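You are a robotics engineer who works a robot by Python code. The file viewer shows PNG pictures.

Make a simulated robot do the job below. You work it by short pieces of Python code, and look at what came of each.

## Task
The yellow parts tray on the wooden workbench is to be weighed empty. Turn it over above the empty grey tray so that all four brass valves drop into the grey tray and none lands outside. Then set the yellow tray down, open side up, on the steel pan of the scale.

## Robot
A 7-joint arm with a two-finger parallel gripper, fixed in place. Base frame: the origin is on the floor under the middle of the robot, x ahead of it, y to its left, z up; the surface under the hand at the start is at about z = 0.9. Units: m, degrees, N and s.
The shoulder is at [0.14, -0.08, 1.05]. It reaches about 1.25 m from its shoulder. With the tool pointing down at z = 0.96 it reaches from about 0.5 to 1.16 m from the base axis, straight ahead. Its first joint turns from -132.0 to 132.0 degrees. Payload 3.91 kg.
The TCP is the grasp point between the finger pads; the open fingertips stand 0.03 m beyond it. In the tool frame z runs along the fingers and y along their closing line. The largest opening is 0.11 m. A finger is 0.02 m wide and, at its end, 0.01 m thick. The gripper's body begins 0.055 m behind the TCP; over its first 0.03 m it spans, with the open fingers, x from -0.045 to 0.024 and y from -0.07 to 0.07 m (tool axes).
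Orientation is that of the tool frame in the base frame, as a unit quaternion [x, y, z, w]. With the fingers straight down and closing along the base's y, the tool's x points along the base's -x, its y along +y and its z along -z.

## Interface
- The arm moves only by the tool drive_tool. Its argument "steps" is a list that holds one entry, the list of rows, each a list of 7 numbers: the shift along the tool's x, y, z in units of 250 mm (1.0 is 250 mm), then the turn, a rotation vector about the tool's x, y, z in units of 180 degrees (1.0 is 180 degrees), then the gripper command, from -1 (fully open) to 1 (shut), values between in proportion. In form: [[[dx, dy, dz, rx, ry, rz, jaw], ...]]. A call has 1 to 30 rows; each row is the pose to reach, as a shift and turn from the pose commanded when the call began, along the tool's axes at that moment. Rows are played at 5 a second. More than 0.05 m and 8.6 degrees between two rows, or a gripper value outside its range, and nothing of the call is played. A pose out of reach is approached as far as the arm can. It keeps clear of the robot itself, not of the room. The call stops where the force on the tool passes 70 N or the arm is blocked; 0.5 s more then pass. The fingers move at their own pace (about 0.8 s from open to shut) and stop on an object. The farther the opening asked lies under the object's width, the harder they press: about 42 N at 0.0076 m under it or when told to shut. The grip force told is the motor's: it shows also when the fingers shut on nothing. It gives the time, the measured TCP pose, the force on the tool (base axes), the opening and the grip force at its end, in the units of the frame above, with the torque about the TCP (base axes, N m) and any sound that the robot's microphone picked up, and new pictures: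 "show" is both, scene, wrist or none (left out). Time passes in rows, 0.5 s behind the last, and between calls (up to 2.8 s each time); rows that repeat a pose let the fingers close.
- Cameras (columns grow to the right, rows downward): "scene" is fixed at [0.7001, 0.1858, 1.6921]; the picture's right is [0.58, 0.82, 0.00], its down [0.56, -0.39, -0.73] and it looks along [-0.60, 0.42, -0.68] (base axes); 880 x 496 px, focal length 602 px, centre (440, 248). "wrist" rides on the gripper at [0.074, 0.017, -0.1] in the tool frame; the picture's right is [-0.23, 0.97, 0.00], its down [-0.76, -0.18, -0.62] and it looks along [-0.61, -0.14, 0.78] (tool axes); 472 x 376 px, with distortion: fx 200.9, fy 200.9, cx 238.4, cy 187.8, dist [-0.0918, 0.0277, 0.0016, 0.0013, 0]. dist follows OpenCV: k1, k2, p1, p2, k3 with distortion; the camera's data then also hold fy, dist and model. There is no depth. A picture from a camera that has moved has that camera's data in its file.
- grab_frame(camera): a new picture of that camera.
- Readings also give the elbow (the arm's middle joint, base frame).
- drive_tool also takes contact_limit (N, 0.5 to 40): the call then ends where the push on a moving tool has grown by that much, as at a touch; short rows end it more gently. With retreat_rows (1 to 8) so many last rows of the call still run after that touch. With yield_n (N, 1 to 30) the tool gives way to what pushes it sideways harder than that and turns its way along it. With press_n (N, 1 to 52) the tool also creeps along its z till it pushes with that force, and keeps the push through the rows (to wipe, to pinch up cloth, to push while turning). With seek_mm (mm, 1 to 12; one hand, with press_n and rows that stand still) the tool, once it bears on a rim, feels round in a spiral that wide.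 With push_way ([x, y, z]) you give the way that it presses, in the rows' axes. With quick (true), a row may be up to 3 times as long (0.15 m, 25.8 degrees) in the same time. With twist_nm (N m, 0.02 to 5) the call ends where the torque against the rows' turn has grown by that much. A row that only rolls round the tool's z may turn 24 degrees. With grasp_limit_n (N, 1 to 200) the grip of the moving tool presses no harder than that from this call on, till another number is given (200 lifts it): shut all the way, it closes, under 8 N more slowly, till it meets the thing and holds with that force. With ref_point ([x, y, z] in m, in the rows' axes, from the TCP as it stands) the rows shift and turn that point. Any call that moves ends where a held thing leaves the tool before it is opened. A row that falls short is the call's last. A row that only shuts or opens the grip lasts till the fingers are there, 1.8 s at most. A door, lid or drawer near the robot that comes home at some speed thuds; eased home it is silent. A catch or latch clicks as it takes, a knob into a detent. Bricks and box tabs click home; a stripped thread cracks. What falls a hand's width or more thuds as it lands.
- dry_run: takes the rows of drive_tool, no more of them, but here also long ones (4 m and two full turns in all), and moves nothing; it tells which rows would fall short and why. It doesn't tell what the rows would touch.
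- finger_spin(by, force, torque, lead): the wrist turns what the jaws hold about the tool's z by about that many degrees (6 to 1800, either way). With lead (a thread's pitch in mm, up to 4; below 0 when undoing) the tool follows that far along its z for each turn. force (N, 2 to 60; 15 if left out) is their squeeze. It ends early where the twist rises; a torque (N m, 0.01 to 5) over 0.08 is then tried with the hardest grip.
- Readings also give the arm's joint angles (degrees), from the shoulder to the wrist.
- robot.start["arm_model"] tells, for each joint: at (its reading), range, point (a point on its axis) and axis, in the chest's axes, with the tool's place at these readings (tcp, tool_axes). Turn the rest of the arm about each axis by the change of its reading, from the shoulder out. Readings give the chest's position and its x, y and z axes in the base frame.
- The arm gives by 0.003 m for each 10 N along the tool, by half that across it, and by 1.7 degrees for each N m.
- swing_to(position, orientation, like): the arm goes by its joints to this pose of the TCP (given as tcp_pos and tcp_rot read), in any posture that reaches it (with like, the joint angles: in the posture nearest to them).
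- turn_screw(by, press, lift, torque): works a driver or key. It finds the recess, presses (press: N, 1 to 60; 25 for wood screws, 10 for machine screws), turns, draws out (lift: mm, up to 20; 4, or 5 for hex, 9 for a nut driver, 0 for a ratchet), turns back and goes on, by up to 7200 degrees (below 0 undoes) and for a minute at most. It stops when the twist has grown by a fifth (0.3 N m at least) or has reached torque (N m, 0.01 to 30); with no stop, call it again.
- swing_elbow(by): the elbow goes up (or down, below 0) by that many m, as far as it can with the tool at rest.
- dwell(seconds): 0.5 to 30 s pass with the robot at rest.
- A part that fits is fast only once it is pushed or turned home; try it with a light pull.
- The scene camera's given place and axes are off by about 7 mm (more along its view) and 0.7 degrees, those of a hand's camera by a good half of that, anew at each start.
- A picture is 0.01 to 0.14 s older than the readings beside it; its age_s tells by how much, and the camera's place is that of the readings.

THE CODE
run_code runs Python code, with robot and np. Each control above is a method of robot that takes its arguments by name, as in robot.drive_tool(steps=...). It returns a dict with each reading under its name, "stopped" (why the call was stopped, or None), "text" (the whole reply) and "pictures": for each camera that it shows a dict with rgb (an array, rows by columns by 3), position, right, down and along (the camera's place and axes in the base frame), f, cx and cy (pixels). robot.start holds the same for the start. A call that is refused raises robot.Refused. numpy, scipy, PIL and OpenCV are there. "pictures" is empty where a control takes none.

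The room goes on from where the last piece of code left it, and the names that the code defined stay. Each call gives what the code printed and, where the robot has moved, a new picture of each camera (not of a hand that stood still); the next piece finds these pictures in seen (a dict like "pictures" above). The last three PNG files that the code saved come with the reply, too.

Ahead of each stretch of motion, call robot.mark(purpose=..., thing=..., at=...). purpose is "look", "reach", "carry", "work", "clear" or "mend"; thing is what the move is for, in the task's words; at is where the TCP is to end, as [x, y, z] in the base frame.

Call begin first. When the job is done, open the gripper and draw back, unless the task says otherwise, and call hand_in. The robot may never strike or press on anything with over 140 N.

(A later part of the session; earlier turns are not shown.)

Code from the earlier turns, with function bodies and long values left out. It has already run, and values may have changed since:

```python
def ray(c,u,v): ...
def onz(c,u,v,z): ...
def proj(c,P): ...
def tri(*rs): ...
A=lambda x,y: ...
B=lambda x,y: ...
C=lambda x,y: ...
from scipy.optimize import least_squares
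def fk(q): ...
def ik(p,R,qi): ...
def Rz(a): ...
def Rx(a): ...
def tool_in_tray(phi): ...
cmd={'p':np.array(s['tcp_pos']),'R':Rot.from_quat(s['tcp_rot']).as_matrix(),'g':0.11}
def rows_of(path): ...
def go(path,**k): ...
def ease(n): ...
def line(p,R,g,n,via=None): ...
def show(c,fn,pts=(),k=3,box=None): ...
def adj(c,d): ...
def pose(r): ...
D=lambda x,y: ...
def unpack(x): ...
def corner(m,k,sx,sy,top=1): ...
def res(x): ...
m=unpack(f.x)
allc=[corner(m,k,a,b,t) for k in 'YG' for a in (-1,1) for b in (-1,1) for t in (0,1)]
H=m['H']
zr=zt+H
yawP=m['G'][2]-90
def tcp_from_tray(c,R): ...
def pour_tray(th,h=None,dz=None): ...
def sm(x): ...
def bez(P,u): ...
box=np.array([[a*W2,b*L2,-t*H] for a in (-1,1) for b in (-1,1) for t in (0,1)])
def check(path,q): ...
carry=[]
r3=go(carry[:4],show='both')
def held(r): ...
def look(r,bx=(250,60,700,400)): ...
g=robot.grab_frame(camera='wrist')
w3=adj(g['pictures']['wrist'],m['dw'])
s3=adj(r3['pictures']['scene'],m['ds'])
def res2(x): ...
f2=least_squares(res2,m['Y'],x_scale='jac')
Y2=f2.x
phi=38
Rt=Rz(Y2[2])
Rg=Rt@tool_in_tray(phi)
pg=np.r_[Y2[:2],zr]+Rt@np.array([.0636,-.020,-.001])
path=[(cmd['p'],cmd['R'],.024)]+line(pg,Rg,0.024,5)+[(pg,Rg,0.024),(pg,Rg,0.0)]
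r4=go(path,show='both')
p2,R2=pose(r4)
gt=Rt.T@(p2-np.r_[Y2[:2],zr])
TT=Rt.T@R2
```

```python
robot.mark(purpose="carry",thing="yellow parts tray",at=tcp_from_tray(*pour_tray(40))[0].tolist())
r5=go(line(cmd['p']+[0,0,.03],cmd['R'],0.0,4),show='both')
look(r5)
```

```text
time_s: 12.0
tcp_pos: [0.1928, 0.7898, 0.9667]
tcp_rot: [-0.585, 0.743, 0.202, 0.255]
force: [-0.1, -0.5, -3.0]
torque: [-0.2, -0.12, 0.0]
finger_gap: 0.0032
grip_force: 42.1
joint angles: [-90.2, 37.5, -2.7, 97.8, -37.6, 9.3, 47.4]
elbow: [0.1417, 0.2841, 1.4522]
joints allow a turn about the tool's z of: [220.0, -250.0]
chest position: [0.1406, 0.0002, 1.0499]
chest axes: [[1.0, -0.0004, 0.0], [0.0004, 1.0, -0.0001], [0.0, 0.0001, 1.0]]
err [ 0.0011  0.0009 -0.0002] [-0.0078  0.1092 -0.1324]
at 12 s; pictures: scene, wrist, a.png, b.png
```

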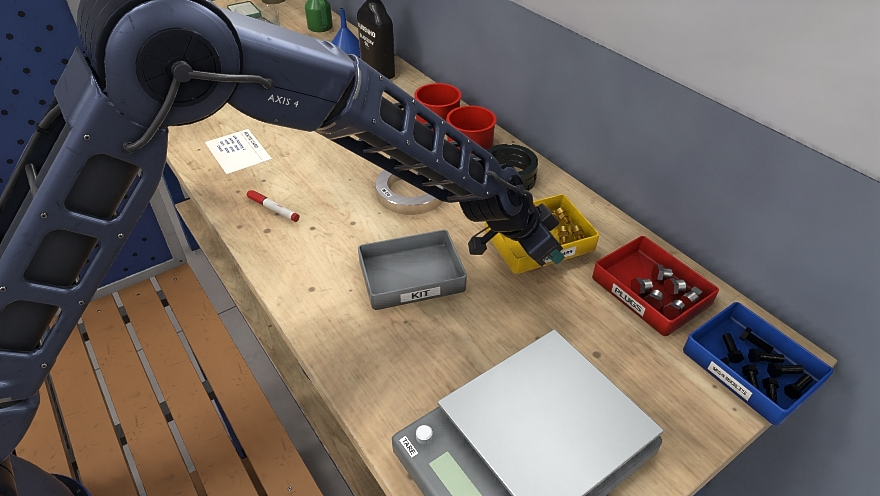

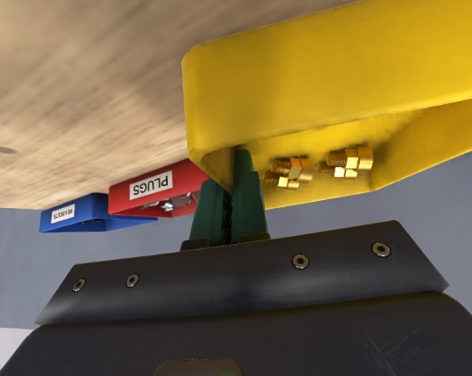

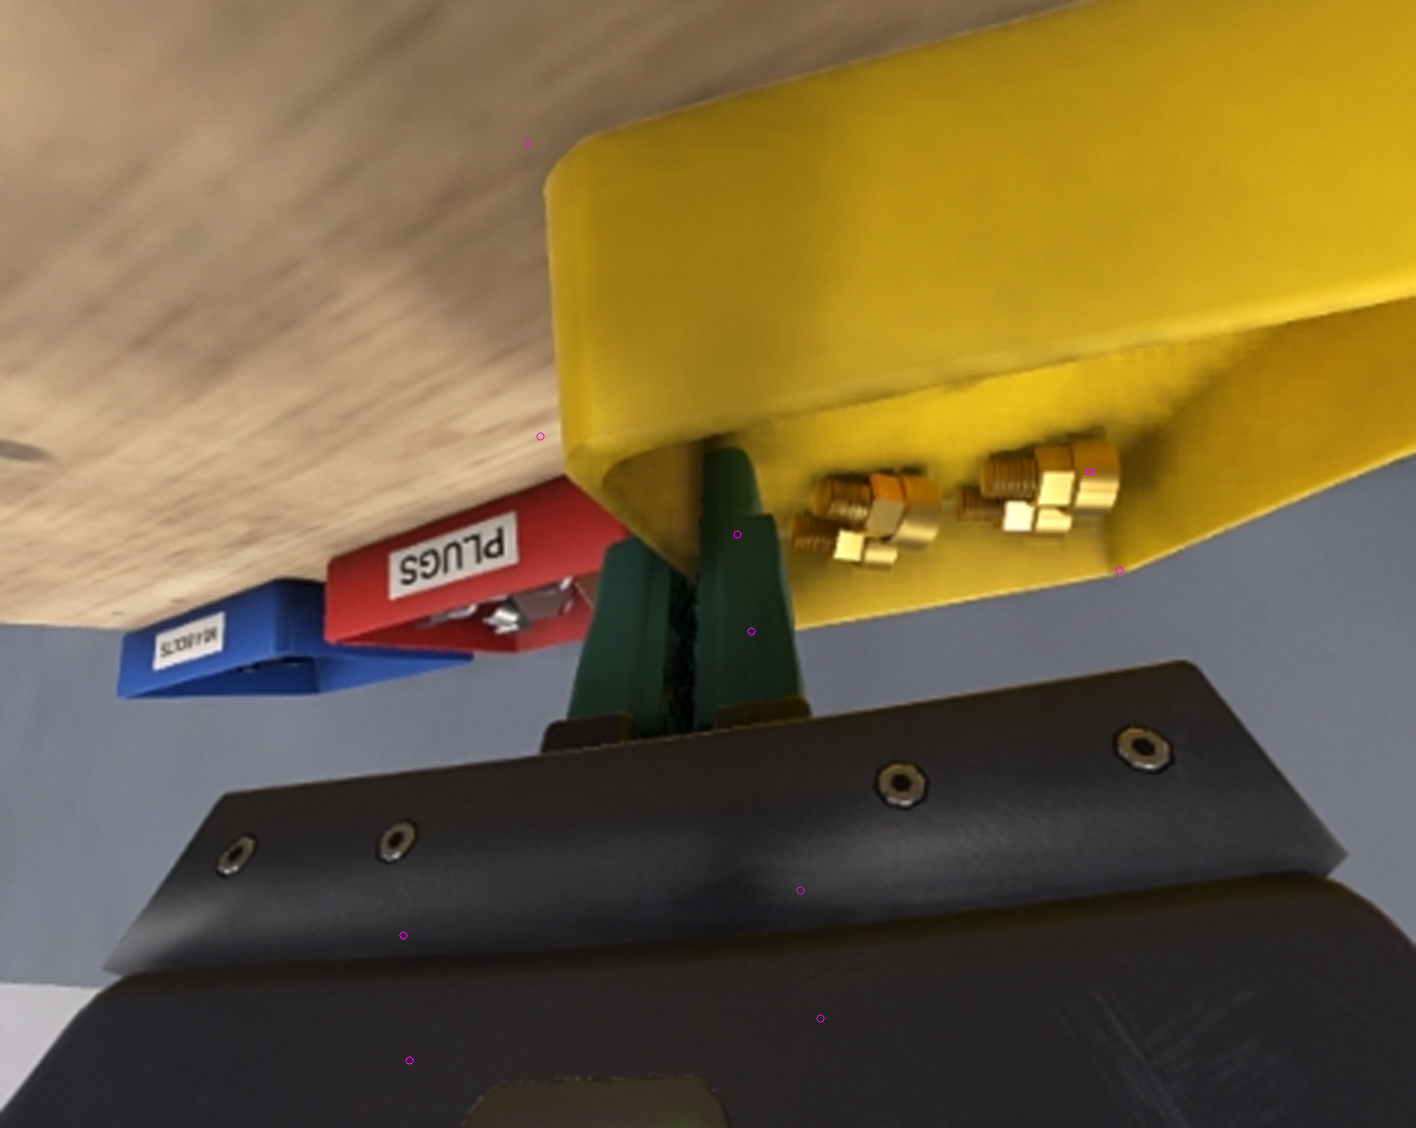

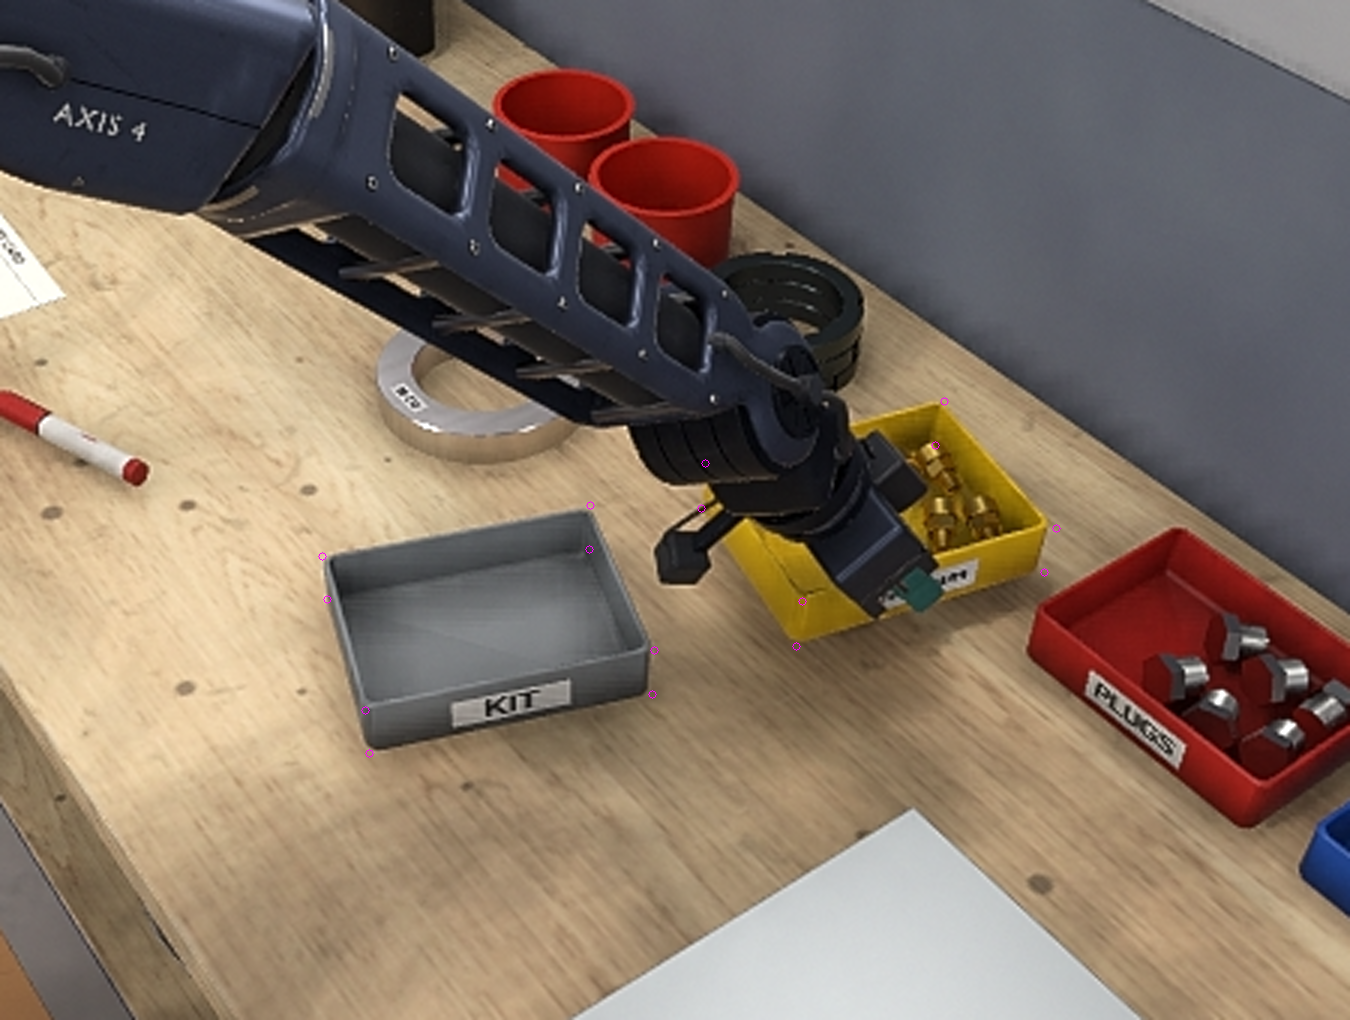

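```python
c0=cmd['p']-Rt@gt;c1,_=pour_tray(40)
n=24;carry=[]
for t in np.arange(1,n+1)/n:
    u=.7*sm(t)+.3*t
    c=bez([c0,c0+[0,-.01,.10],c1+[.03,.08,.03],c1],u)
    R=Rz(Y2[2]+(yawP-Y2[2])*sm((t-.08)/.92))@Rx(-40*sm((t-.45)/.55))
    carry.append(tcp_from_tray(c,R))
check(carry,r5['joint angles'])
r6=go(carry,show='both')
look(r6,(200,20,650,360))
```

```text
c [0.135 0.821 0.972] low 0.935 cam 1.005 body 0.996 wrist [0.162 0.665 1.133] [-91.  37.  -3.  98. -38.  10.  47.] 0.0 step 0.005 0.2
c [0.134 0.82  0.979] low 0.942 cam 1.011 body 1.003 wrist [0.161 0.664 1.139] [-90.  37.  -2.  98. -38.  10.  47.] 0.0 step 0.007 0.0
c [0.133 0.819 0.987] low 0.949 cam 1.019 body 1.010 wrist [0.158 0.662 1.147] [-91.  36.  -3.  98. -37.  11.  48.] 0.0 step 0.008 0.7
c [0.131 0.816 0.995] low 0.958 cam 1.028 body 1.019 wrist [0.152 0.659 1.156] [-92.  35.  -4.  99. -37.  12.  49.] 0.0 step 0.010 1.7
c [0.128 0.812 1.004] low 0.967 cam 1.037 body 1.028 wrist [0.141 0.654 1.165] [-95.  34.  -7.  99. -37.  13.  53.] 0.0 step 0.012 2.7
c [0.123 0.807 1.014] low 0.976 cam 1.046 body 1.037 wrist [0.126 0.648 1.174] [-99.  33. -11. 100. -37.  15.  57.] 0.0 step 0.014 3.5
c [0.117 0.8   1.023] low 0.985 cam 1.055 body 1.046 wrist [0.109 0.642 1.183] [-103.   33.  -14.  100.  -37.   17.   62.] 0.0 step 0.017 4.3
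c [0.11  0.792 1.031] low 0.994 cam 1.063 body 1.055 wrist [0.087 0.635 1.191] [-108.   32.  -18.  101.  -37.   21.   68.] 0.0 step 0.019 4.9
c [0.101 0.782 1.038] low 1.001 cam 1.070 body 1.062 wrist [0.064 0.628 1.199] [-112.   32.  -21.  101.  -37.   24.   74.] 0.0 step 0.021 5.5
c [0.09  0.771 1.045] low 1.007 cam 1.077 body 1.068 wrist [0.038 0.622 1.205] [-116.   31.  -24.  102.  -37.   29.   80.] 0.0 step 0.023 5.9
c [0.079 0.759 1.05 ] low 1.013 cam 1.082 body 1.074 wrist [0.011 0.617 1.211] [-120.   31.  -26.  102.  -36.   34.   86.] 0.0 step 0.024 6.2
c [0.067 0.746 1.054] low 1.015 cam 1.088 body 1.079 wrist [-0.015  0.614  1.217] [-122.   31.  -26.  101.  -34.   40.   91.] 0.0 step 0.025 6.5
c [0.055 0.733 1.057] low 1.015 cam 1.096 body 1.084 wrist [-0.036  0.613  1.224] [-124.   31.  -26.  100.  -30.   45.   94.] 0.0 step 0.025 6.8
c [0.043 0.719 1.058] low 1.012 cam 1.105 body 1.090 wrist [-0.053  0.613  1.233] [-124.   31.  -25.   99.  -26.   50.   97.] 0.0 step 0.025 7.1
c [0.031 0.705 1.059] low 1.008 cam 1.114 body 1.095 wrist [-0.065  0.614  1.241] [-124.   30.  -24.   98.  -21.   54.  100.] 0.0 step 0.024 7.4
c [0.021 0.691 1.058] low 1.002 cam 1.123 body 1.100 wrist [-0.071  0.613  1.249] [-124.   30.  -23.   98.  -16.   57.  103.] 0.0 step 0.022 7.4
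c [0.011 0.678 1.057] low 0.995 cam 1.131 body 1.104 wrist [-0.074  0.61   1.255] [-124.   29.  -22.   98.  -11.   59.  106.] 0.0 step 0.020 7.4
c [0.002 0.665 1.055] low 0.988 cam 1.139 body 1.107 wrist [-0.072  0.605  1.26 ] [-123.   28.  -21.   98.   -6.   59.  109.] 0.0 step 0.018 7.1
c [-0.005  0.654  1.053] low 0.981 cam 1.145 body 1.109 wrist [-0.069  0.599  1.262] [-123.   27.  -20.   99.   -1.   59.  111.] 0.0 step 0.015 6.6
c [-0.011  0.644  1.051] low 0.975 cam 1.150 body 1.111 wrist [-0.064  0.591  1.263] [-122.   26.  -20.  101.    3.   57.  113.] 0.0 step 0.013 5.9
c [-0.016  0.635  1.048] low 0.969 cam 1.154 body 1.111 wrist [-0.059  0.582  1.263] [-122.   25.  -19.  102.    6.   56.  115.] 0.0 step 0.010 5.0
c [-0.019  0.628  1.046] low 0.965 cam 1.156 body 1.111 wrist [-0.054  0.573  1.262] [-121.   25.  -19.  104.    9.   54.  116.] 0.0 step 0.008 3.8
c [-0.022  0.622  1.044] low 0.961 cam 1.157 body 1.109 wrist [-0.052  0.567  1.26 ] [-121.   24.  -18.  105.   11.   52.  117.] 0.0 step 0.006 2.5
c [-0.023  0.618  1.043] low 0.959 cam 1.157 body 1.108 wrist [-0.052  0.562  1.259] [-121.   24.  -18.  105.   11.   52.  117.] 0.0 step 0.004 0.9
time_s: 17.5
tcp_pos: [-0.0587, 0.5651, 1.0535]
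tcp_rot: [0.169, 0.985, 0.001, -0.019]
force: [0.7, 0.3, -3.0]
torque: [-0.15, 0.1, 0.01]
finger_gap: 0.0032
grip_force: 42.1
joint angles: [-109.4, 22.8, -3.6, 105.4, 4.2, 50.8, 122.9]
elbow: [0.0579, 0.158, 1.532]
joints allow a turn about the tool's z of: [60.0, -350.0]
chest position: [0.1406, 0.0001, 1.0499]
chest axes: [[1.0, -0.0004, 0.0], [0.0004, 1.0, -0.0001], [0.0, 0.0001, 1.0]]
err [-0.0006  0.001  -0.0007] [-0.0197  0.295  -0.1485]
at 17 s; pictures: scene, wrist, a.png, b.png
```

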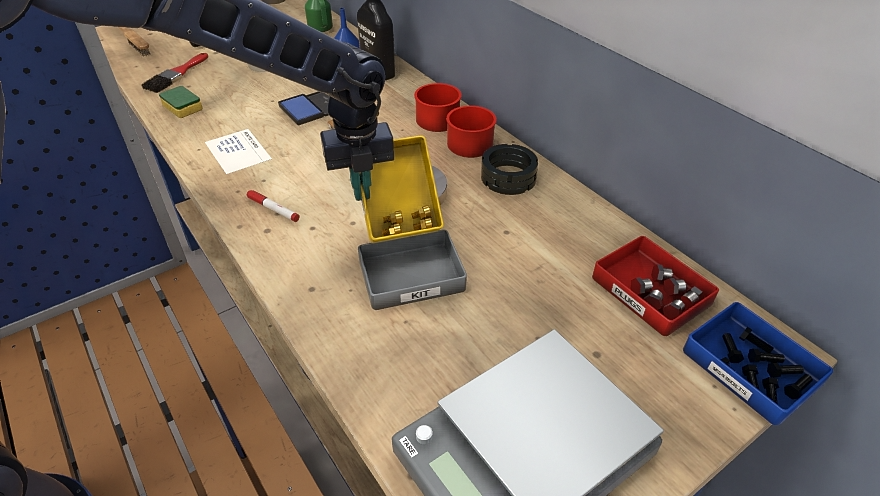

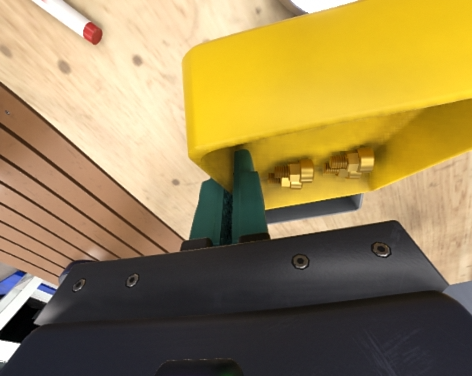

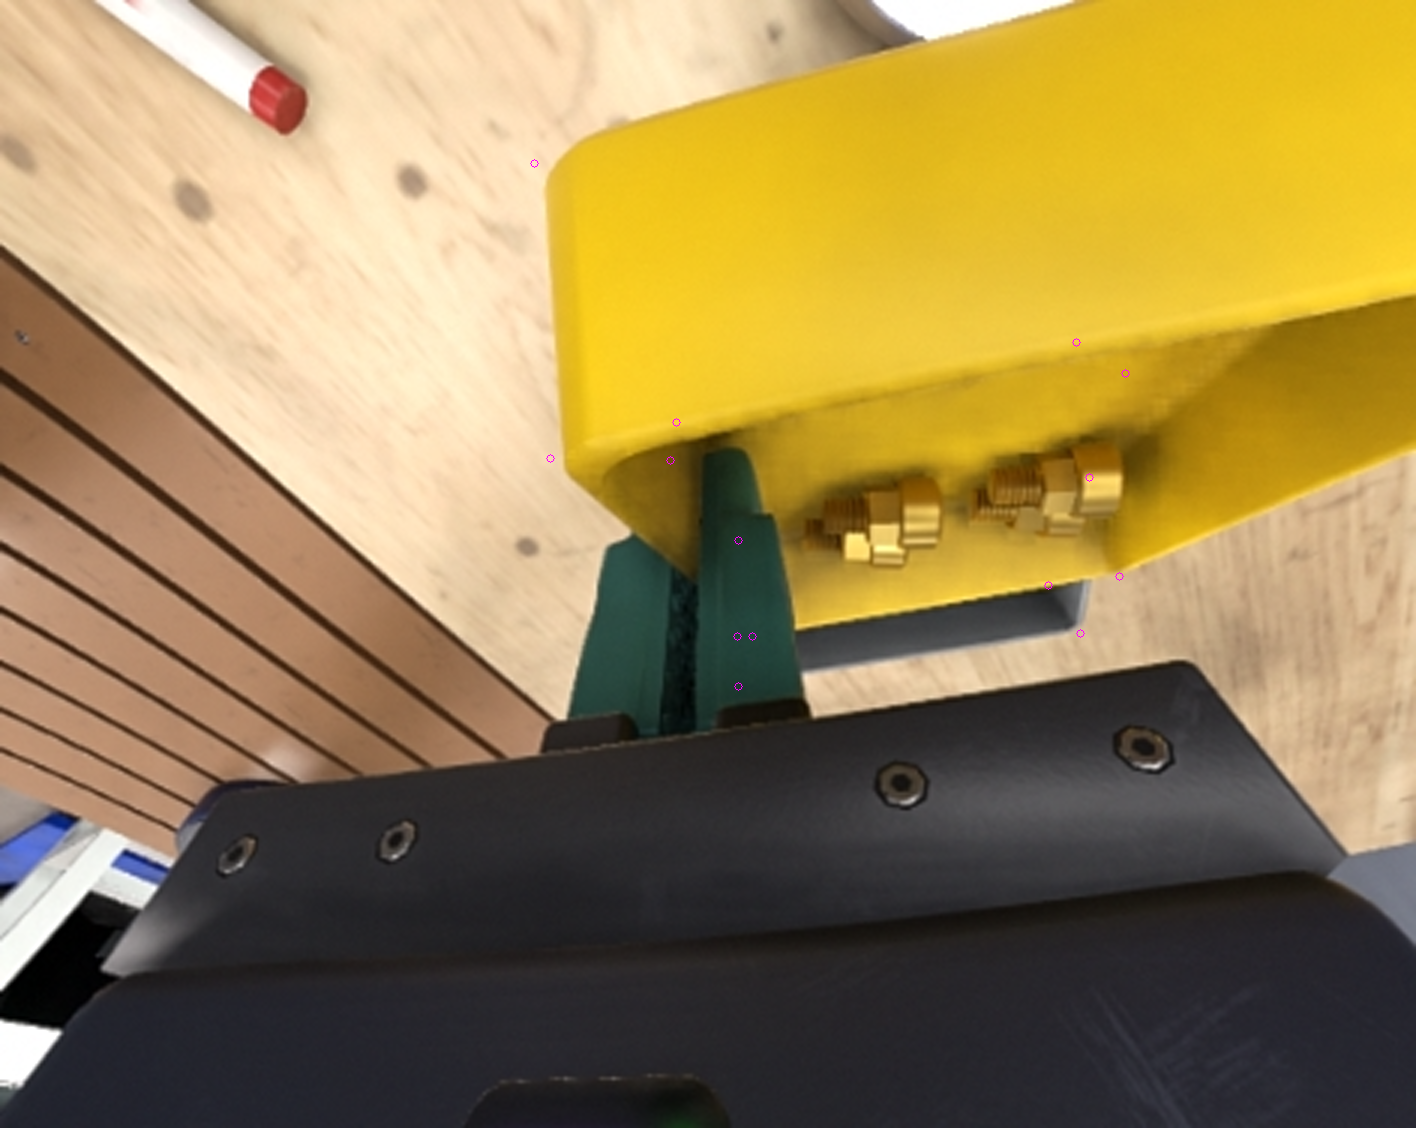

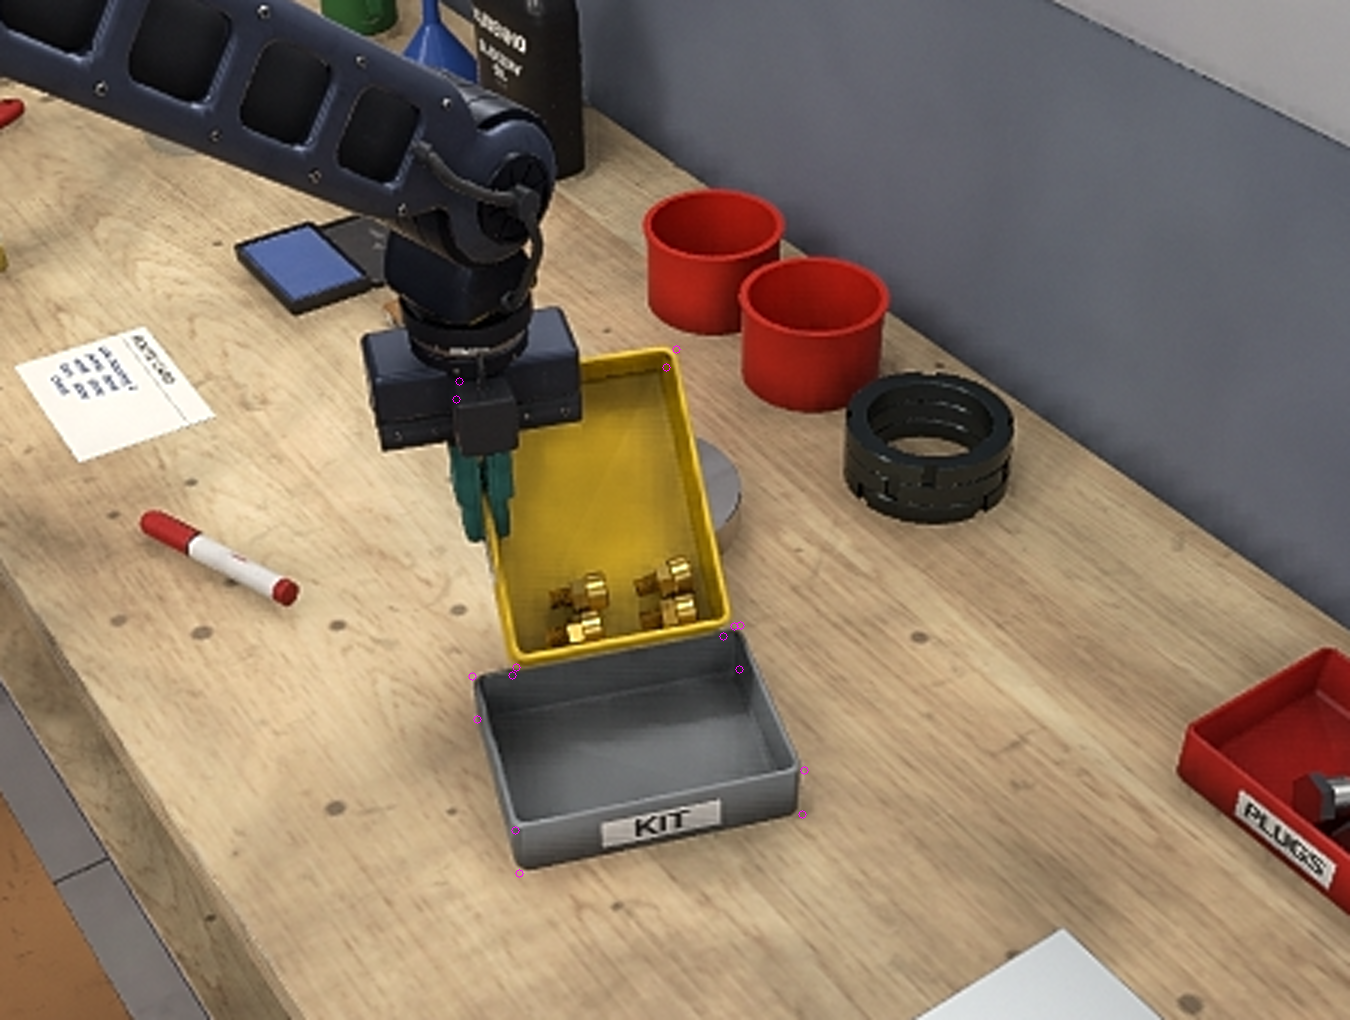

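```python
from scipy.interpolate import PchipInterpolator as PC
dzf=PC([40,60,75,90,105,115,124,130,137,145,160],[.05,.030,.018,.008,.000,-.002,.002,.014,.046,.085,.16])
hf=PC([40,70,124,137,160],[-.012,-.018,-.018,-.02,-.03])
ths=PC([0,2,8,28,30],[40,46,74,121.5,124])(np.arange(1,31))
pour=[tcp_from_tray(*pour_tray(t,float(hf(t)),float(dzf(t)))) for t in ths]
check(pour[-4:]+[tcp_from_tray(*pour_tray(t,float(hf(t)),float(dzf(t)))) for t in (130,137,145,152,160)],[-70,30,9,127,92,79,22])
d=robot.dry_run(steps=[rows_of(pour)]);print(d['text'])
assert 'every row' in d['text']
robot.mark(purpose="work",thing="yellow parts tray, turned over above the grey tray",at=pour[-1][0].tolist())
r7=go(pour,show='both')
look(r7,(250,120,700,460))
```

```text
c [0.073 0.584 1.011] low 0.937 cam 1.115 body 0.991 wrist [0.252 0.455 1.057] [-71.  30.   8. 127.  92.  76.  23.] 0.0 step 0.128 80.0
c [0.075 0.584 1.011] low 0.938 cam 1.112 body 0.989 wrist [0.255 0.454 1.051] [-71.  31.   9. 127.  92.  77.  23.] 0.0 step 0.002 1.5
c [0.076 0.583 1.01 ] low 0.939 cam 1.110 body 0.987 wrist [0.257 0.453 1.046] [-70.  31.   9. 127.  93.  78.  22.] 0.0 step 0.002 1.3
c [0.078 0.583 1.01 ] low 0.940 cam 1.108 body 0.985 wrist [0.259 0.453 1.041] [-70.  32.   9. 127.  93.  79.  21.] 0.0 step 0.002 1.2
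c [0.084 0.581 1.017] low 0.952 cam 1.103 body 0.983 wrist [0.267 0.45  1.025] [-68.  33.  10. 127.  94.  85.  19.] 0.0 step 0.010 6.0
c [0.089 0.579 1.042] low 0.984 cam 1.113 body 0.994 wrist [0.272 0.448 1.024] [-66.  34.  12. 127.  95.  91.  19.] 0.0 step 0.025 7.0
c [0.094 0.577 1.072] low 1.023 cam 1.125 body 1.008 wrist [0.273 0.448 1.024] [-64.  34.  14. 127.  98.  97.  19.] 0.0 step 0.029 8.0
c [0.096 0.576 1.098] low 1.058 cam 1.134 body 1.021 wrist [0.268 0.45  1.024] [-63.  34.  16. 127. 100. 102.  19.] 0.0 step 0.024 7.0
c [0.097 0.576 1.127] low 1.098 cam 1.144 body 1.038 wrist [0.257 0.453 1.026] [-61.  35.  19. 127. 103. 108.  20.] 0.0 step 0.027 8.0
every row is in reach
time_s: 23.8
tcp_pos: [0.066, 0.5214, 1.0247]
tcp_rot: [0.123, 0.723, 0.116, -0.67]
force: [0.1, 0.1, -0.9]
torque: [-0.08, 0.0, 0.01]
finger_gap: 0.0032
grip_force: 42.5
joint angles: [-57.6, 33.7, 23.3, 126.8, 90.0, 71.8, 21.1]
elbow: [0.302, 0.2111, 1.477]
joints allow a turn about the tool's z of: [150.0, -190.0]
chest position: [0.1406, 0.0001, 1.0499]
chest axes: [[1.0, -0.0004, 0.0], [0.0004, 1.0, 0.0], [0.0, 0.0, 1.0]]
err [-0.0001  0.0012 -0.0018] [-0.0259 -0.2278 -0.1671]
at 24 s; pictures: scene, wrist, a.png, b.png
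```

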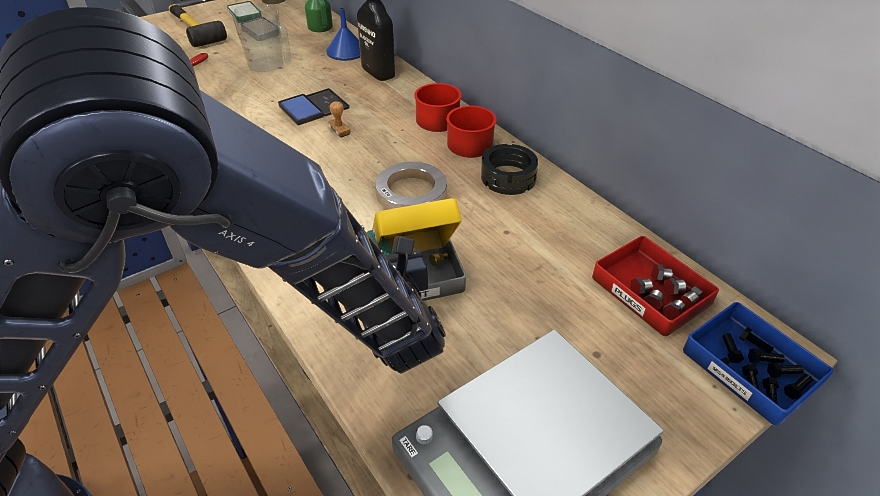

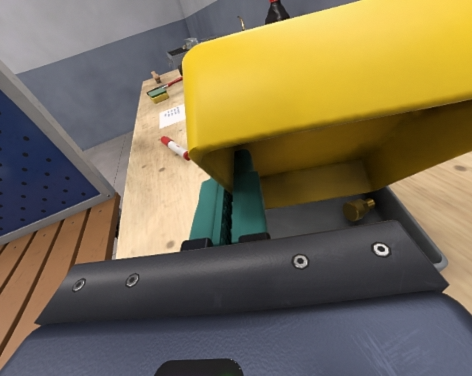

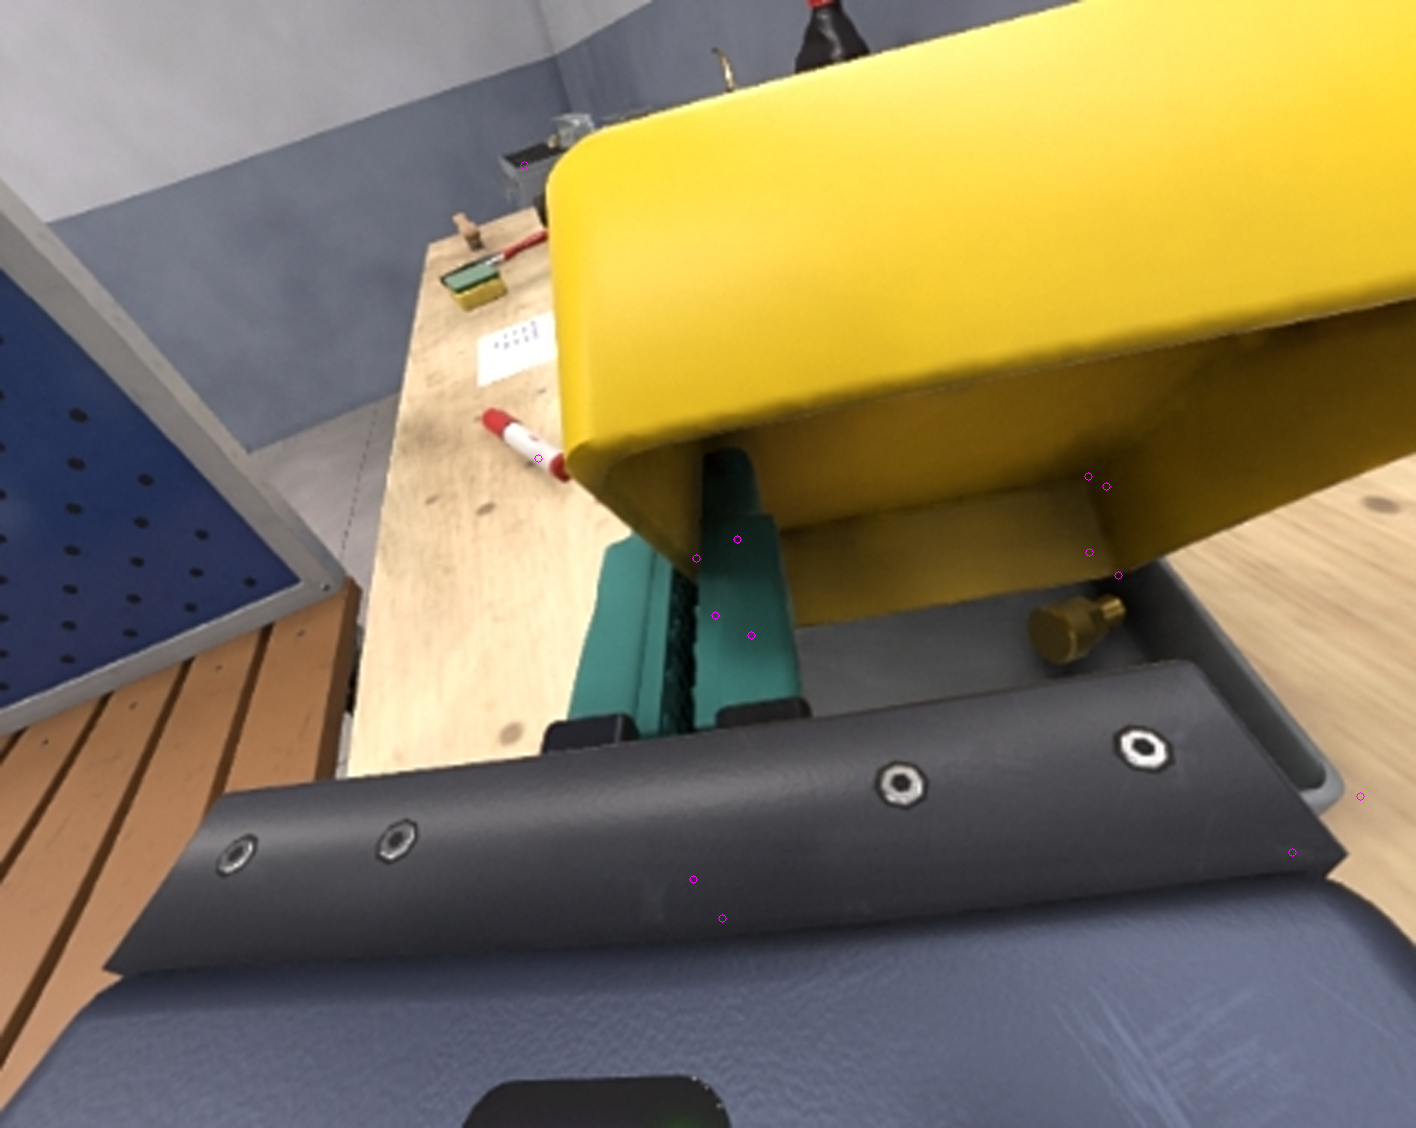

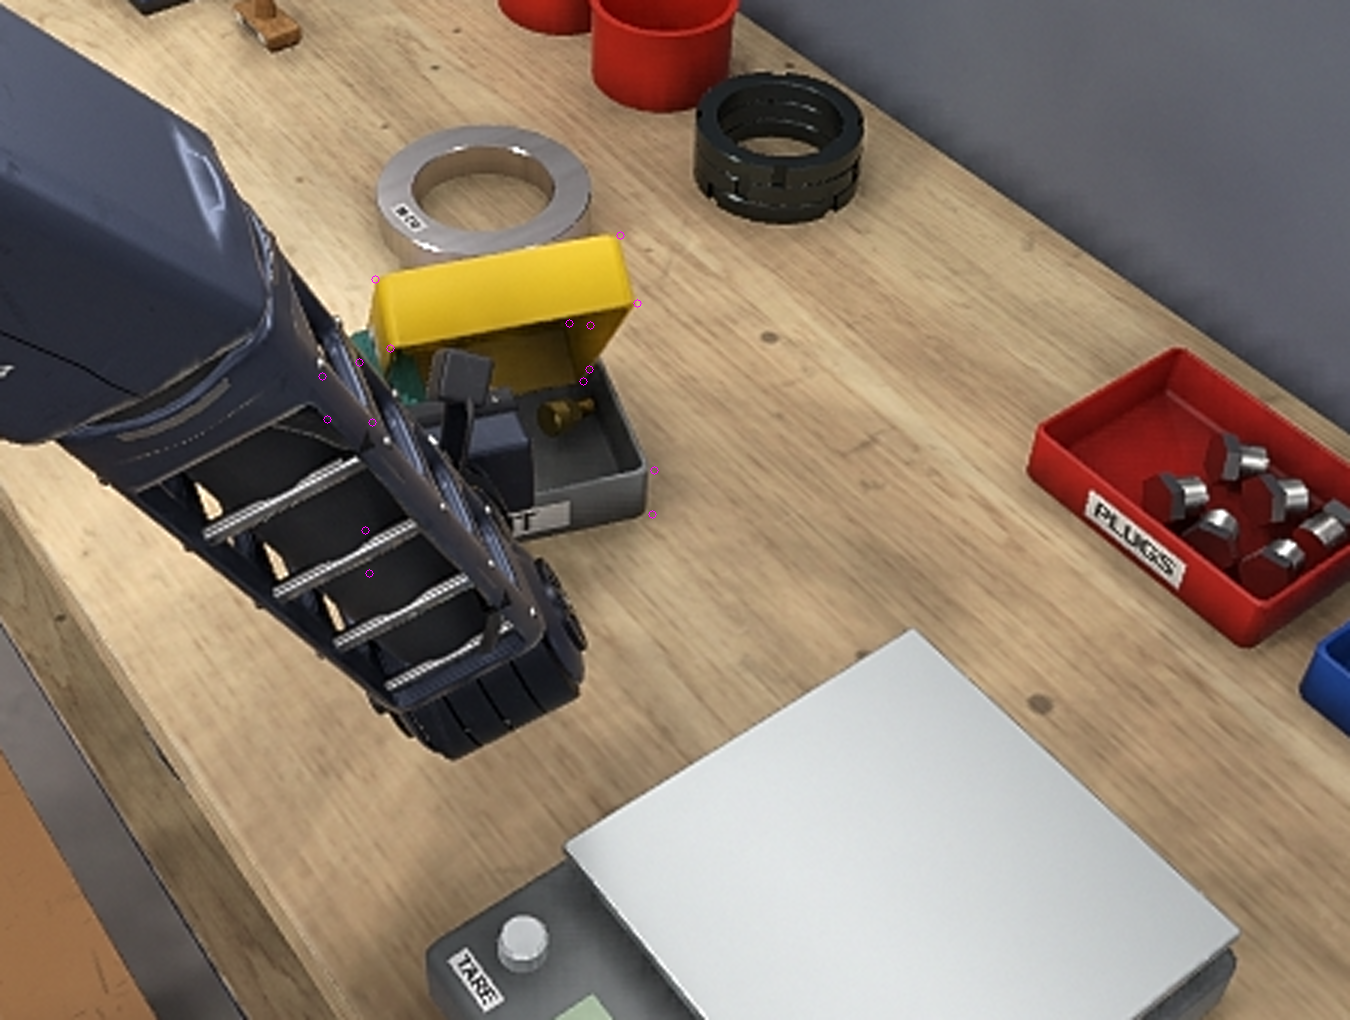

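```python
ths=124+36*ease(8)
fin=[tcp_from_tray(*pour_tray(t,float(hf(t)),float(dzf(t))+.016*min(1,(t-124)/7)+.015*(t-124)/36)) for t in ths]
check(fin,r7['joint angles'])
d=robot.dry_run(steps=[rows_of(fin)]);print(d['text'])
assert 'every row' in d['text']
robot.mark(purpose="work",thing="yellow parts tray, turned over above the grey tray",at=fin[-1][0].tolist())
r8=go(fin,show='both')
look(r8,(250,100,700,440))
pan=np.r_[(m['pan'][0]+m['pan'][2])/2,m['zp']];print(pan)
Rtr=cmd['R']@TT.T;c0=cmd['p']-Rtr@gt;c1=pan+[0,0,H+.02]
n=28;back=[]
prof=PC([0,1,3,22,25,27,28],[0,.018,.10,.93,.992,1,1])
for i in range(1,n+1):
    t=i/n;u=sm(t)
    c=bez([c0,c0+[.06,.02,.05],c1+[-.03,0,.14],c1],u);a=float(prof(i))
    back.append(tcp_from_tray(c,Rz(yawP+(-90-yawP)*a)@Rx(-160*(1-a))))
check(back,r8['joint angles'])
print(robot.dry_run(steps=[rows_of(back)])['text'])
```

```text
c [0.079 0.582 1.015] low 0.946 cam 1.109 body 0.988 wrist [0.262 0.452 1.04 ] [-57.  34.  24. 127.  90.  73.  21.] 0.0 step 0.005 1.5
c [0.083 0.581 1.032] low 0.966 cam 1.118 body 0.999 wrist [0.267 0.45  1.041] [-56.  34.  25. 127.  91.  77.  21.] 0.0 step 0.017 4.1
c [0.088 0.579 1.056] low 0.997 cam 1.131 body 1.011 wrist [0.272 0.448 1.044] [-54.  34.  26. 127.  92.  82.  21.] 0.0 step 0.024 5.8
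c [0.093 0.577 1.084] low 1.032 cam 1.144 body 1.026 wrist [0.273 0.448 1.047] [-52.  34.  28. 127.  94.  87.  21.] 0.0 step 0.027 6.6
c [0.096 0.576 1.111] low 1.067 cam 1.156 body 1.041 wrist [0.271 0.448 1.05 ] [-51.  34.  30. 127.  96.  92.  21.] 0.0 step 0.026 6.6
c [0.097 0.576 1.135] low 1.098 cam 1.166 body 1.055 wrist [0.265 0.45  1.053] [-50.  34.  32. 127.  99.  96.  21.] 0.0 step 0.022 5.8
c [0.097 0.576 1.152] low 1.120 cam 1.173 body 1.065 wrist [0.259 0.453 1.056] [-49.  35.  34. 127. 100.  99.  21.] 0.0 step 0.016 4.1
c [0.097 0.576 1.158] low 1.129 cam 1.175 body 1.069 wrist [0.257 0.453 1.057] [-49.  35.  34. 127. 101. 100.  21.] 0.0 step 0.006 1.5
every row is in reach
time_s: 26.0
tcp_pos: [0.0915, 0.512, 1.1649]
tcp_rot: [-0.08, -0.479, -0.149, 0.861]
force: [0.0, 0.8, -0.8]
torque: [-0.03, 0.0, 0.02]
finger_gap: 0.0032
grip_force: 42.6
joint angles: [-48.4, 34.8, 34.8, 126.8, 101.0, 99.4, 20.9]
elbow: [0.3453, 0.189, 1.4736]
joints allow a turn about the tool's z of: [150.0, -190.0]
chest position: [0.1406, 0.0001, 1.0499]
chest axes: [[1.0, -0.0004, 0.0], [0.0004, 1.0, 0.0], [0.0, 0.0, 1.0]]
err [-0.0009  0.0011 -0.0002] [ 0.0895 -0.0553 -0.0822]
[0.4317 0.563  0.9663]
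c [0.097 0.576 1.159] low 1.125 cam 1.183 body 1.074 wrist [0.263 0.453 1.067] [-48.  33.  34. 127. 100.  98.  22.] 0.0 step 0.002 2.9
c [0.099 0.577 1.16 ] low 1.119 cam 1.199 body 1.085 wrist [0.274 0.453 1.089] [-48.  31.  33. 126.  98.  94.  26.] 0.0 step 0.004 5.9
c [0.103 0.578 1.162] low 1.113 cam 1.218 body 1.101 wrist [0.287 0.455 1.118] [-48.  27.  31. 125.  94.  90.  30.] 0.0 step 0.006 7.3
c [0.108 0.579 1.165] low 1.108 cam 1.236 body 1.117 wrist [0.297 0.457 1.147] [-49.  25.  29. 124.  90.  86.  34.] 0.0 step 0.007 6.9
c [0.116 0.58  1.169] low 1.103 cam 1.254 body 1.135 wrist [0.307 0.461 1.177] [-49.  22.  28. 122.  86.  83.  38.] 0.0 step 0.008 7.2
c [0.125 0.581 1.172] low 1.100 cam 1.272 body 1.149 wrist [0.315 0.466 1.208] [-50.  20.  26. 120.  80.  80.  43.] 0.0 step 0.010 7.5
c [0.137 0.582 1.174] low 1.097 cam 1.287 body 1.161 wrist [0.323 0.471 1.239] [-50.  18.  25. 118.  74.  77.  47.] 0.0 step 0.011 7.7
c [0.151 0.582 1.177] low 1.095 cam 1.300 body 1.173 wrist [0.328 0.477 1.269] [-51.  16.  23. 116.  67.  75.  52.] 0.0 step 0.013 7.9
c [0.168 0.582 1.178] low 1.094 cam 1.310 body 1.184 wrist [0.332 0.484 1.296] [-52.  15.  22. 114.  59.  73.  56.] 0.0 step 0.015 8.0
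c [0.186 0.582 1.178] low 1.093 cam 1.316 body 1.194 wrist [0.335 0.49  1.32 ] [-53.  14.  21. 112.  51.  72.  60.] 0.0 step 0.017 8.0
c [0.207 0.581 1.176] low 1.087 cam 1.318 body 1.202 wrist [0.336 0.495 1.339] [-54.  13.  19. 110.  43.  71.  64.] 0.0 step 0.019 8.0
c [0.229 0.58  1.173] low 1.081 cam 1.316 body 1.208 wrist [0.336 0.5   1.354] [-56.  13.  18. 108.  35.  69.  67.] 0.0 step 0.021 7.9
c [0.252 0.579 1.168] low 1.076 cam 1.309 body 1.211 wrist [0.335 0.504 1.364] [-57.  13.  17. 107.  28.  68.  69.] 0.0 step 0.022 7.8
c [0.275 0.577 1.162] low 1.070 cam 1.298 body 1.212 wrist [0.333 0.507 1.368] [-58.  13.  16. 106.  20.  66.  72.] 0.0 step 0.023 7.7
c [0.298 0.575 1.154] low 1.064 cam 1.284 body 1.211 wrist [0.331 0.509 1.367] [-60.  13.  14. 106.  12.  64.  74.] 0.0 step 0.024 7.5
c [0.321 0.573 1.144] low 1.058 cam 1.266 body 1.206 wrist [0.327 0.51  1.361] [-61.  13.  13. 107.   5.  62.  77.] 0.0 step 0.024 7.2
c [0.342 0.571 1.134] low 1.051 cam 1.246 body 1.199 wrist [0.323 0.51  1.35 ] [-63.  13.  12. 108.  -3.  60.  80.] 0.0 step 0.024 6.9
c [0.361 0.569 1.122] low 1.045 cam 1.223 body 1.183 wrist [0.319 0.51  1.335] [-64.  14.  10. 109. -10.  57.  83.] 0.0 step 0.023 6.5
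c [0.377 0.568 1.109] low 1.038 cam 1.199 body 1.164 wrist [0.314 0.509 1.317] [-66.  14.   9. 110. -17.  54.  87.] 0.0 step 0.022 6.1
c [0.392 0.566 1.096] low 1.031 cam 1.175 body 1.145 wrist [0.309 0.508 1.297] [-68.  15.   7. 112. -24.  52.  92.] 0.0 step 0.021 5.6
c [0.403 0.565 1.082] low 1.023 cam 1.151 body 1.126 wrist [0.304 0.506 1.276] [-70.  16.   5. 113. -31.  50.  97.] 0.0 step 0.019 5.1
c [0.413 0.564 1.069] low 1.016 cam 1.128 body 1.107 wrist [0.3   0.505 1.255] [-72.  17.   3. 114. -38.  48. 102.] 0.0 step 0.017 4.5
c [0.42  0.564 1.057] low 1.010 cam 1.106 body 1.090 wrist [0.294 0.503 1.234] [-74.  18.   1. 116. -44.  47. 107.] 0.0 step 0.016 4.2
c [0.425 0.563 1.046] low 1.004 cam 1.086 body 1.074 wrist [0.289 0.502 1.215] [-76.  20.  -0. 117. -50.  47. 112.] 0.0 step 0.013 3.7
c [0.428 0.563 1.037] low 0.998 cam 1.072 body 1.062 wrist [0.286 0.501 1.2  ] [-77.  21.  -1. 117. -53.  46. 115.] 0.0 step 0.011 2.1
c [0.43  0.563 1.03 ] low 0.992 cam 1.063 body 1.054 wrist [0.286 0.501 1.191] [-78.  21.  -2. 118. -55.  46. 117.] 0.0 step 0.008 0.9
c [0.431 0.563 1.025] low 0.988 cam 1.057 body 1.049 wrist [0.286 0.501 1.186] [-78.  22.  -2. 118. -56.  45. 118.] 0.0 step 0.005 0.4
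c [0.432 0.563 1.023] low 0.986 cam 1.056 body 1.047 wrist [0.286 0.501 1.184] [-78.  22.  -2. 118. -56.  45. 118.] 0.0 step 0.002 0.0
every row is in reach
at 26 s; pictures: scene, wrist, a.png, b.png
```

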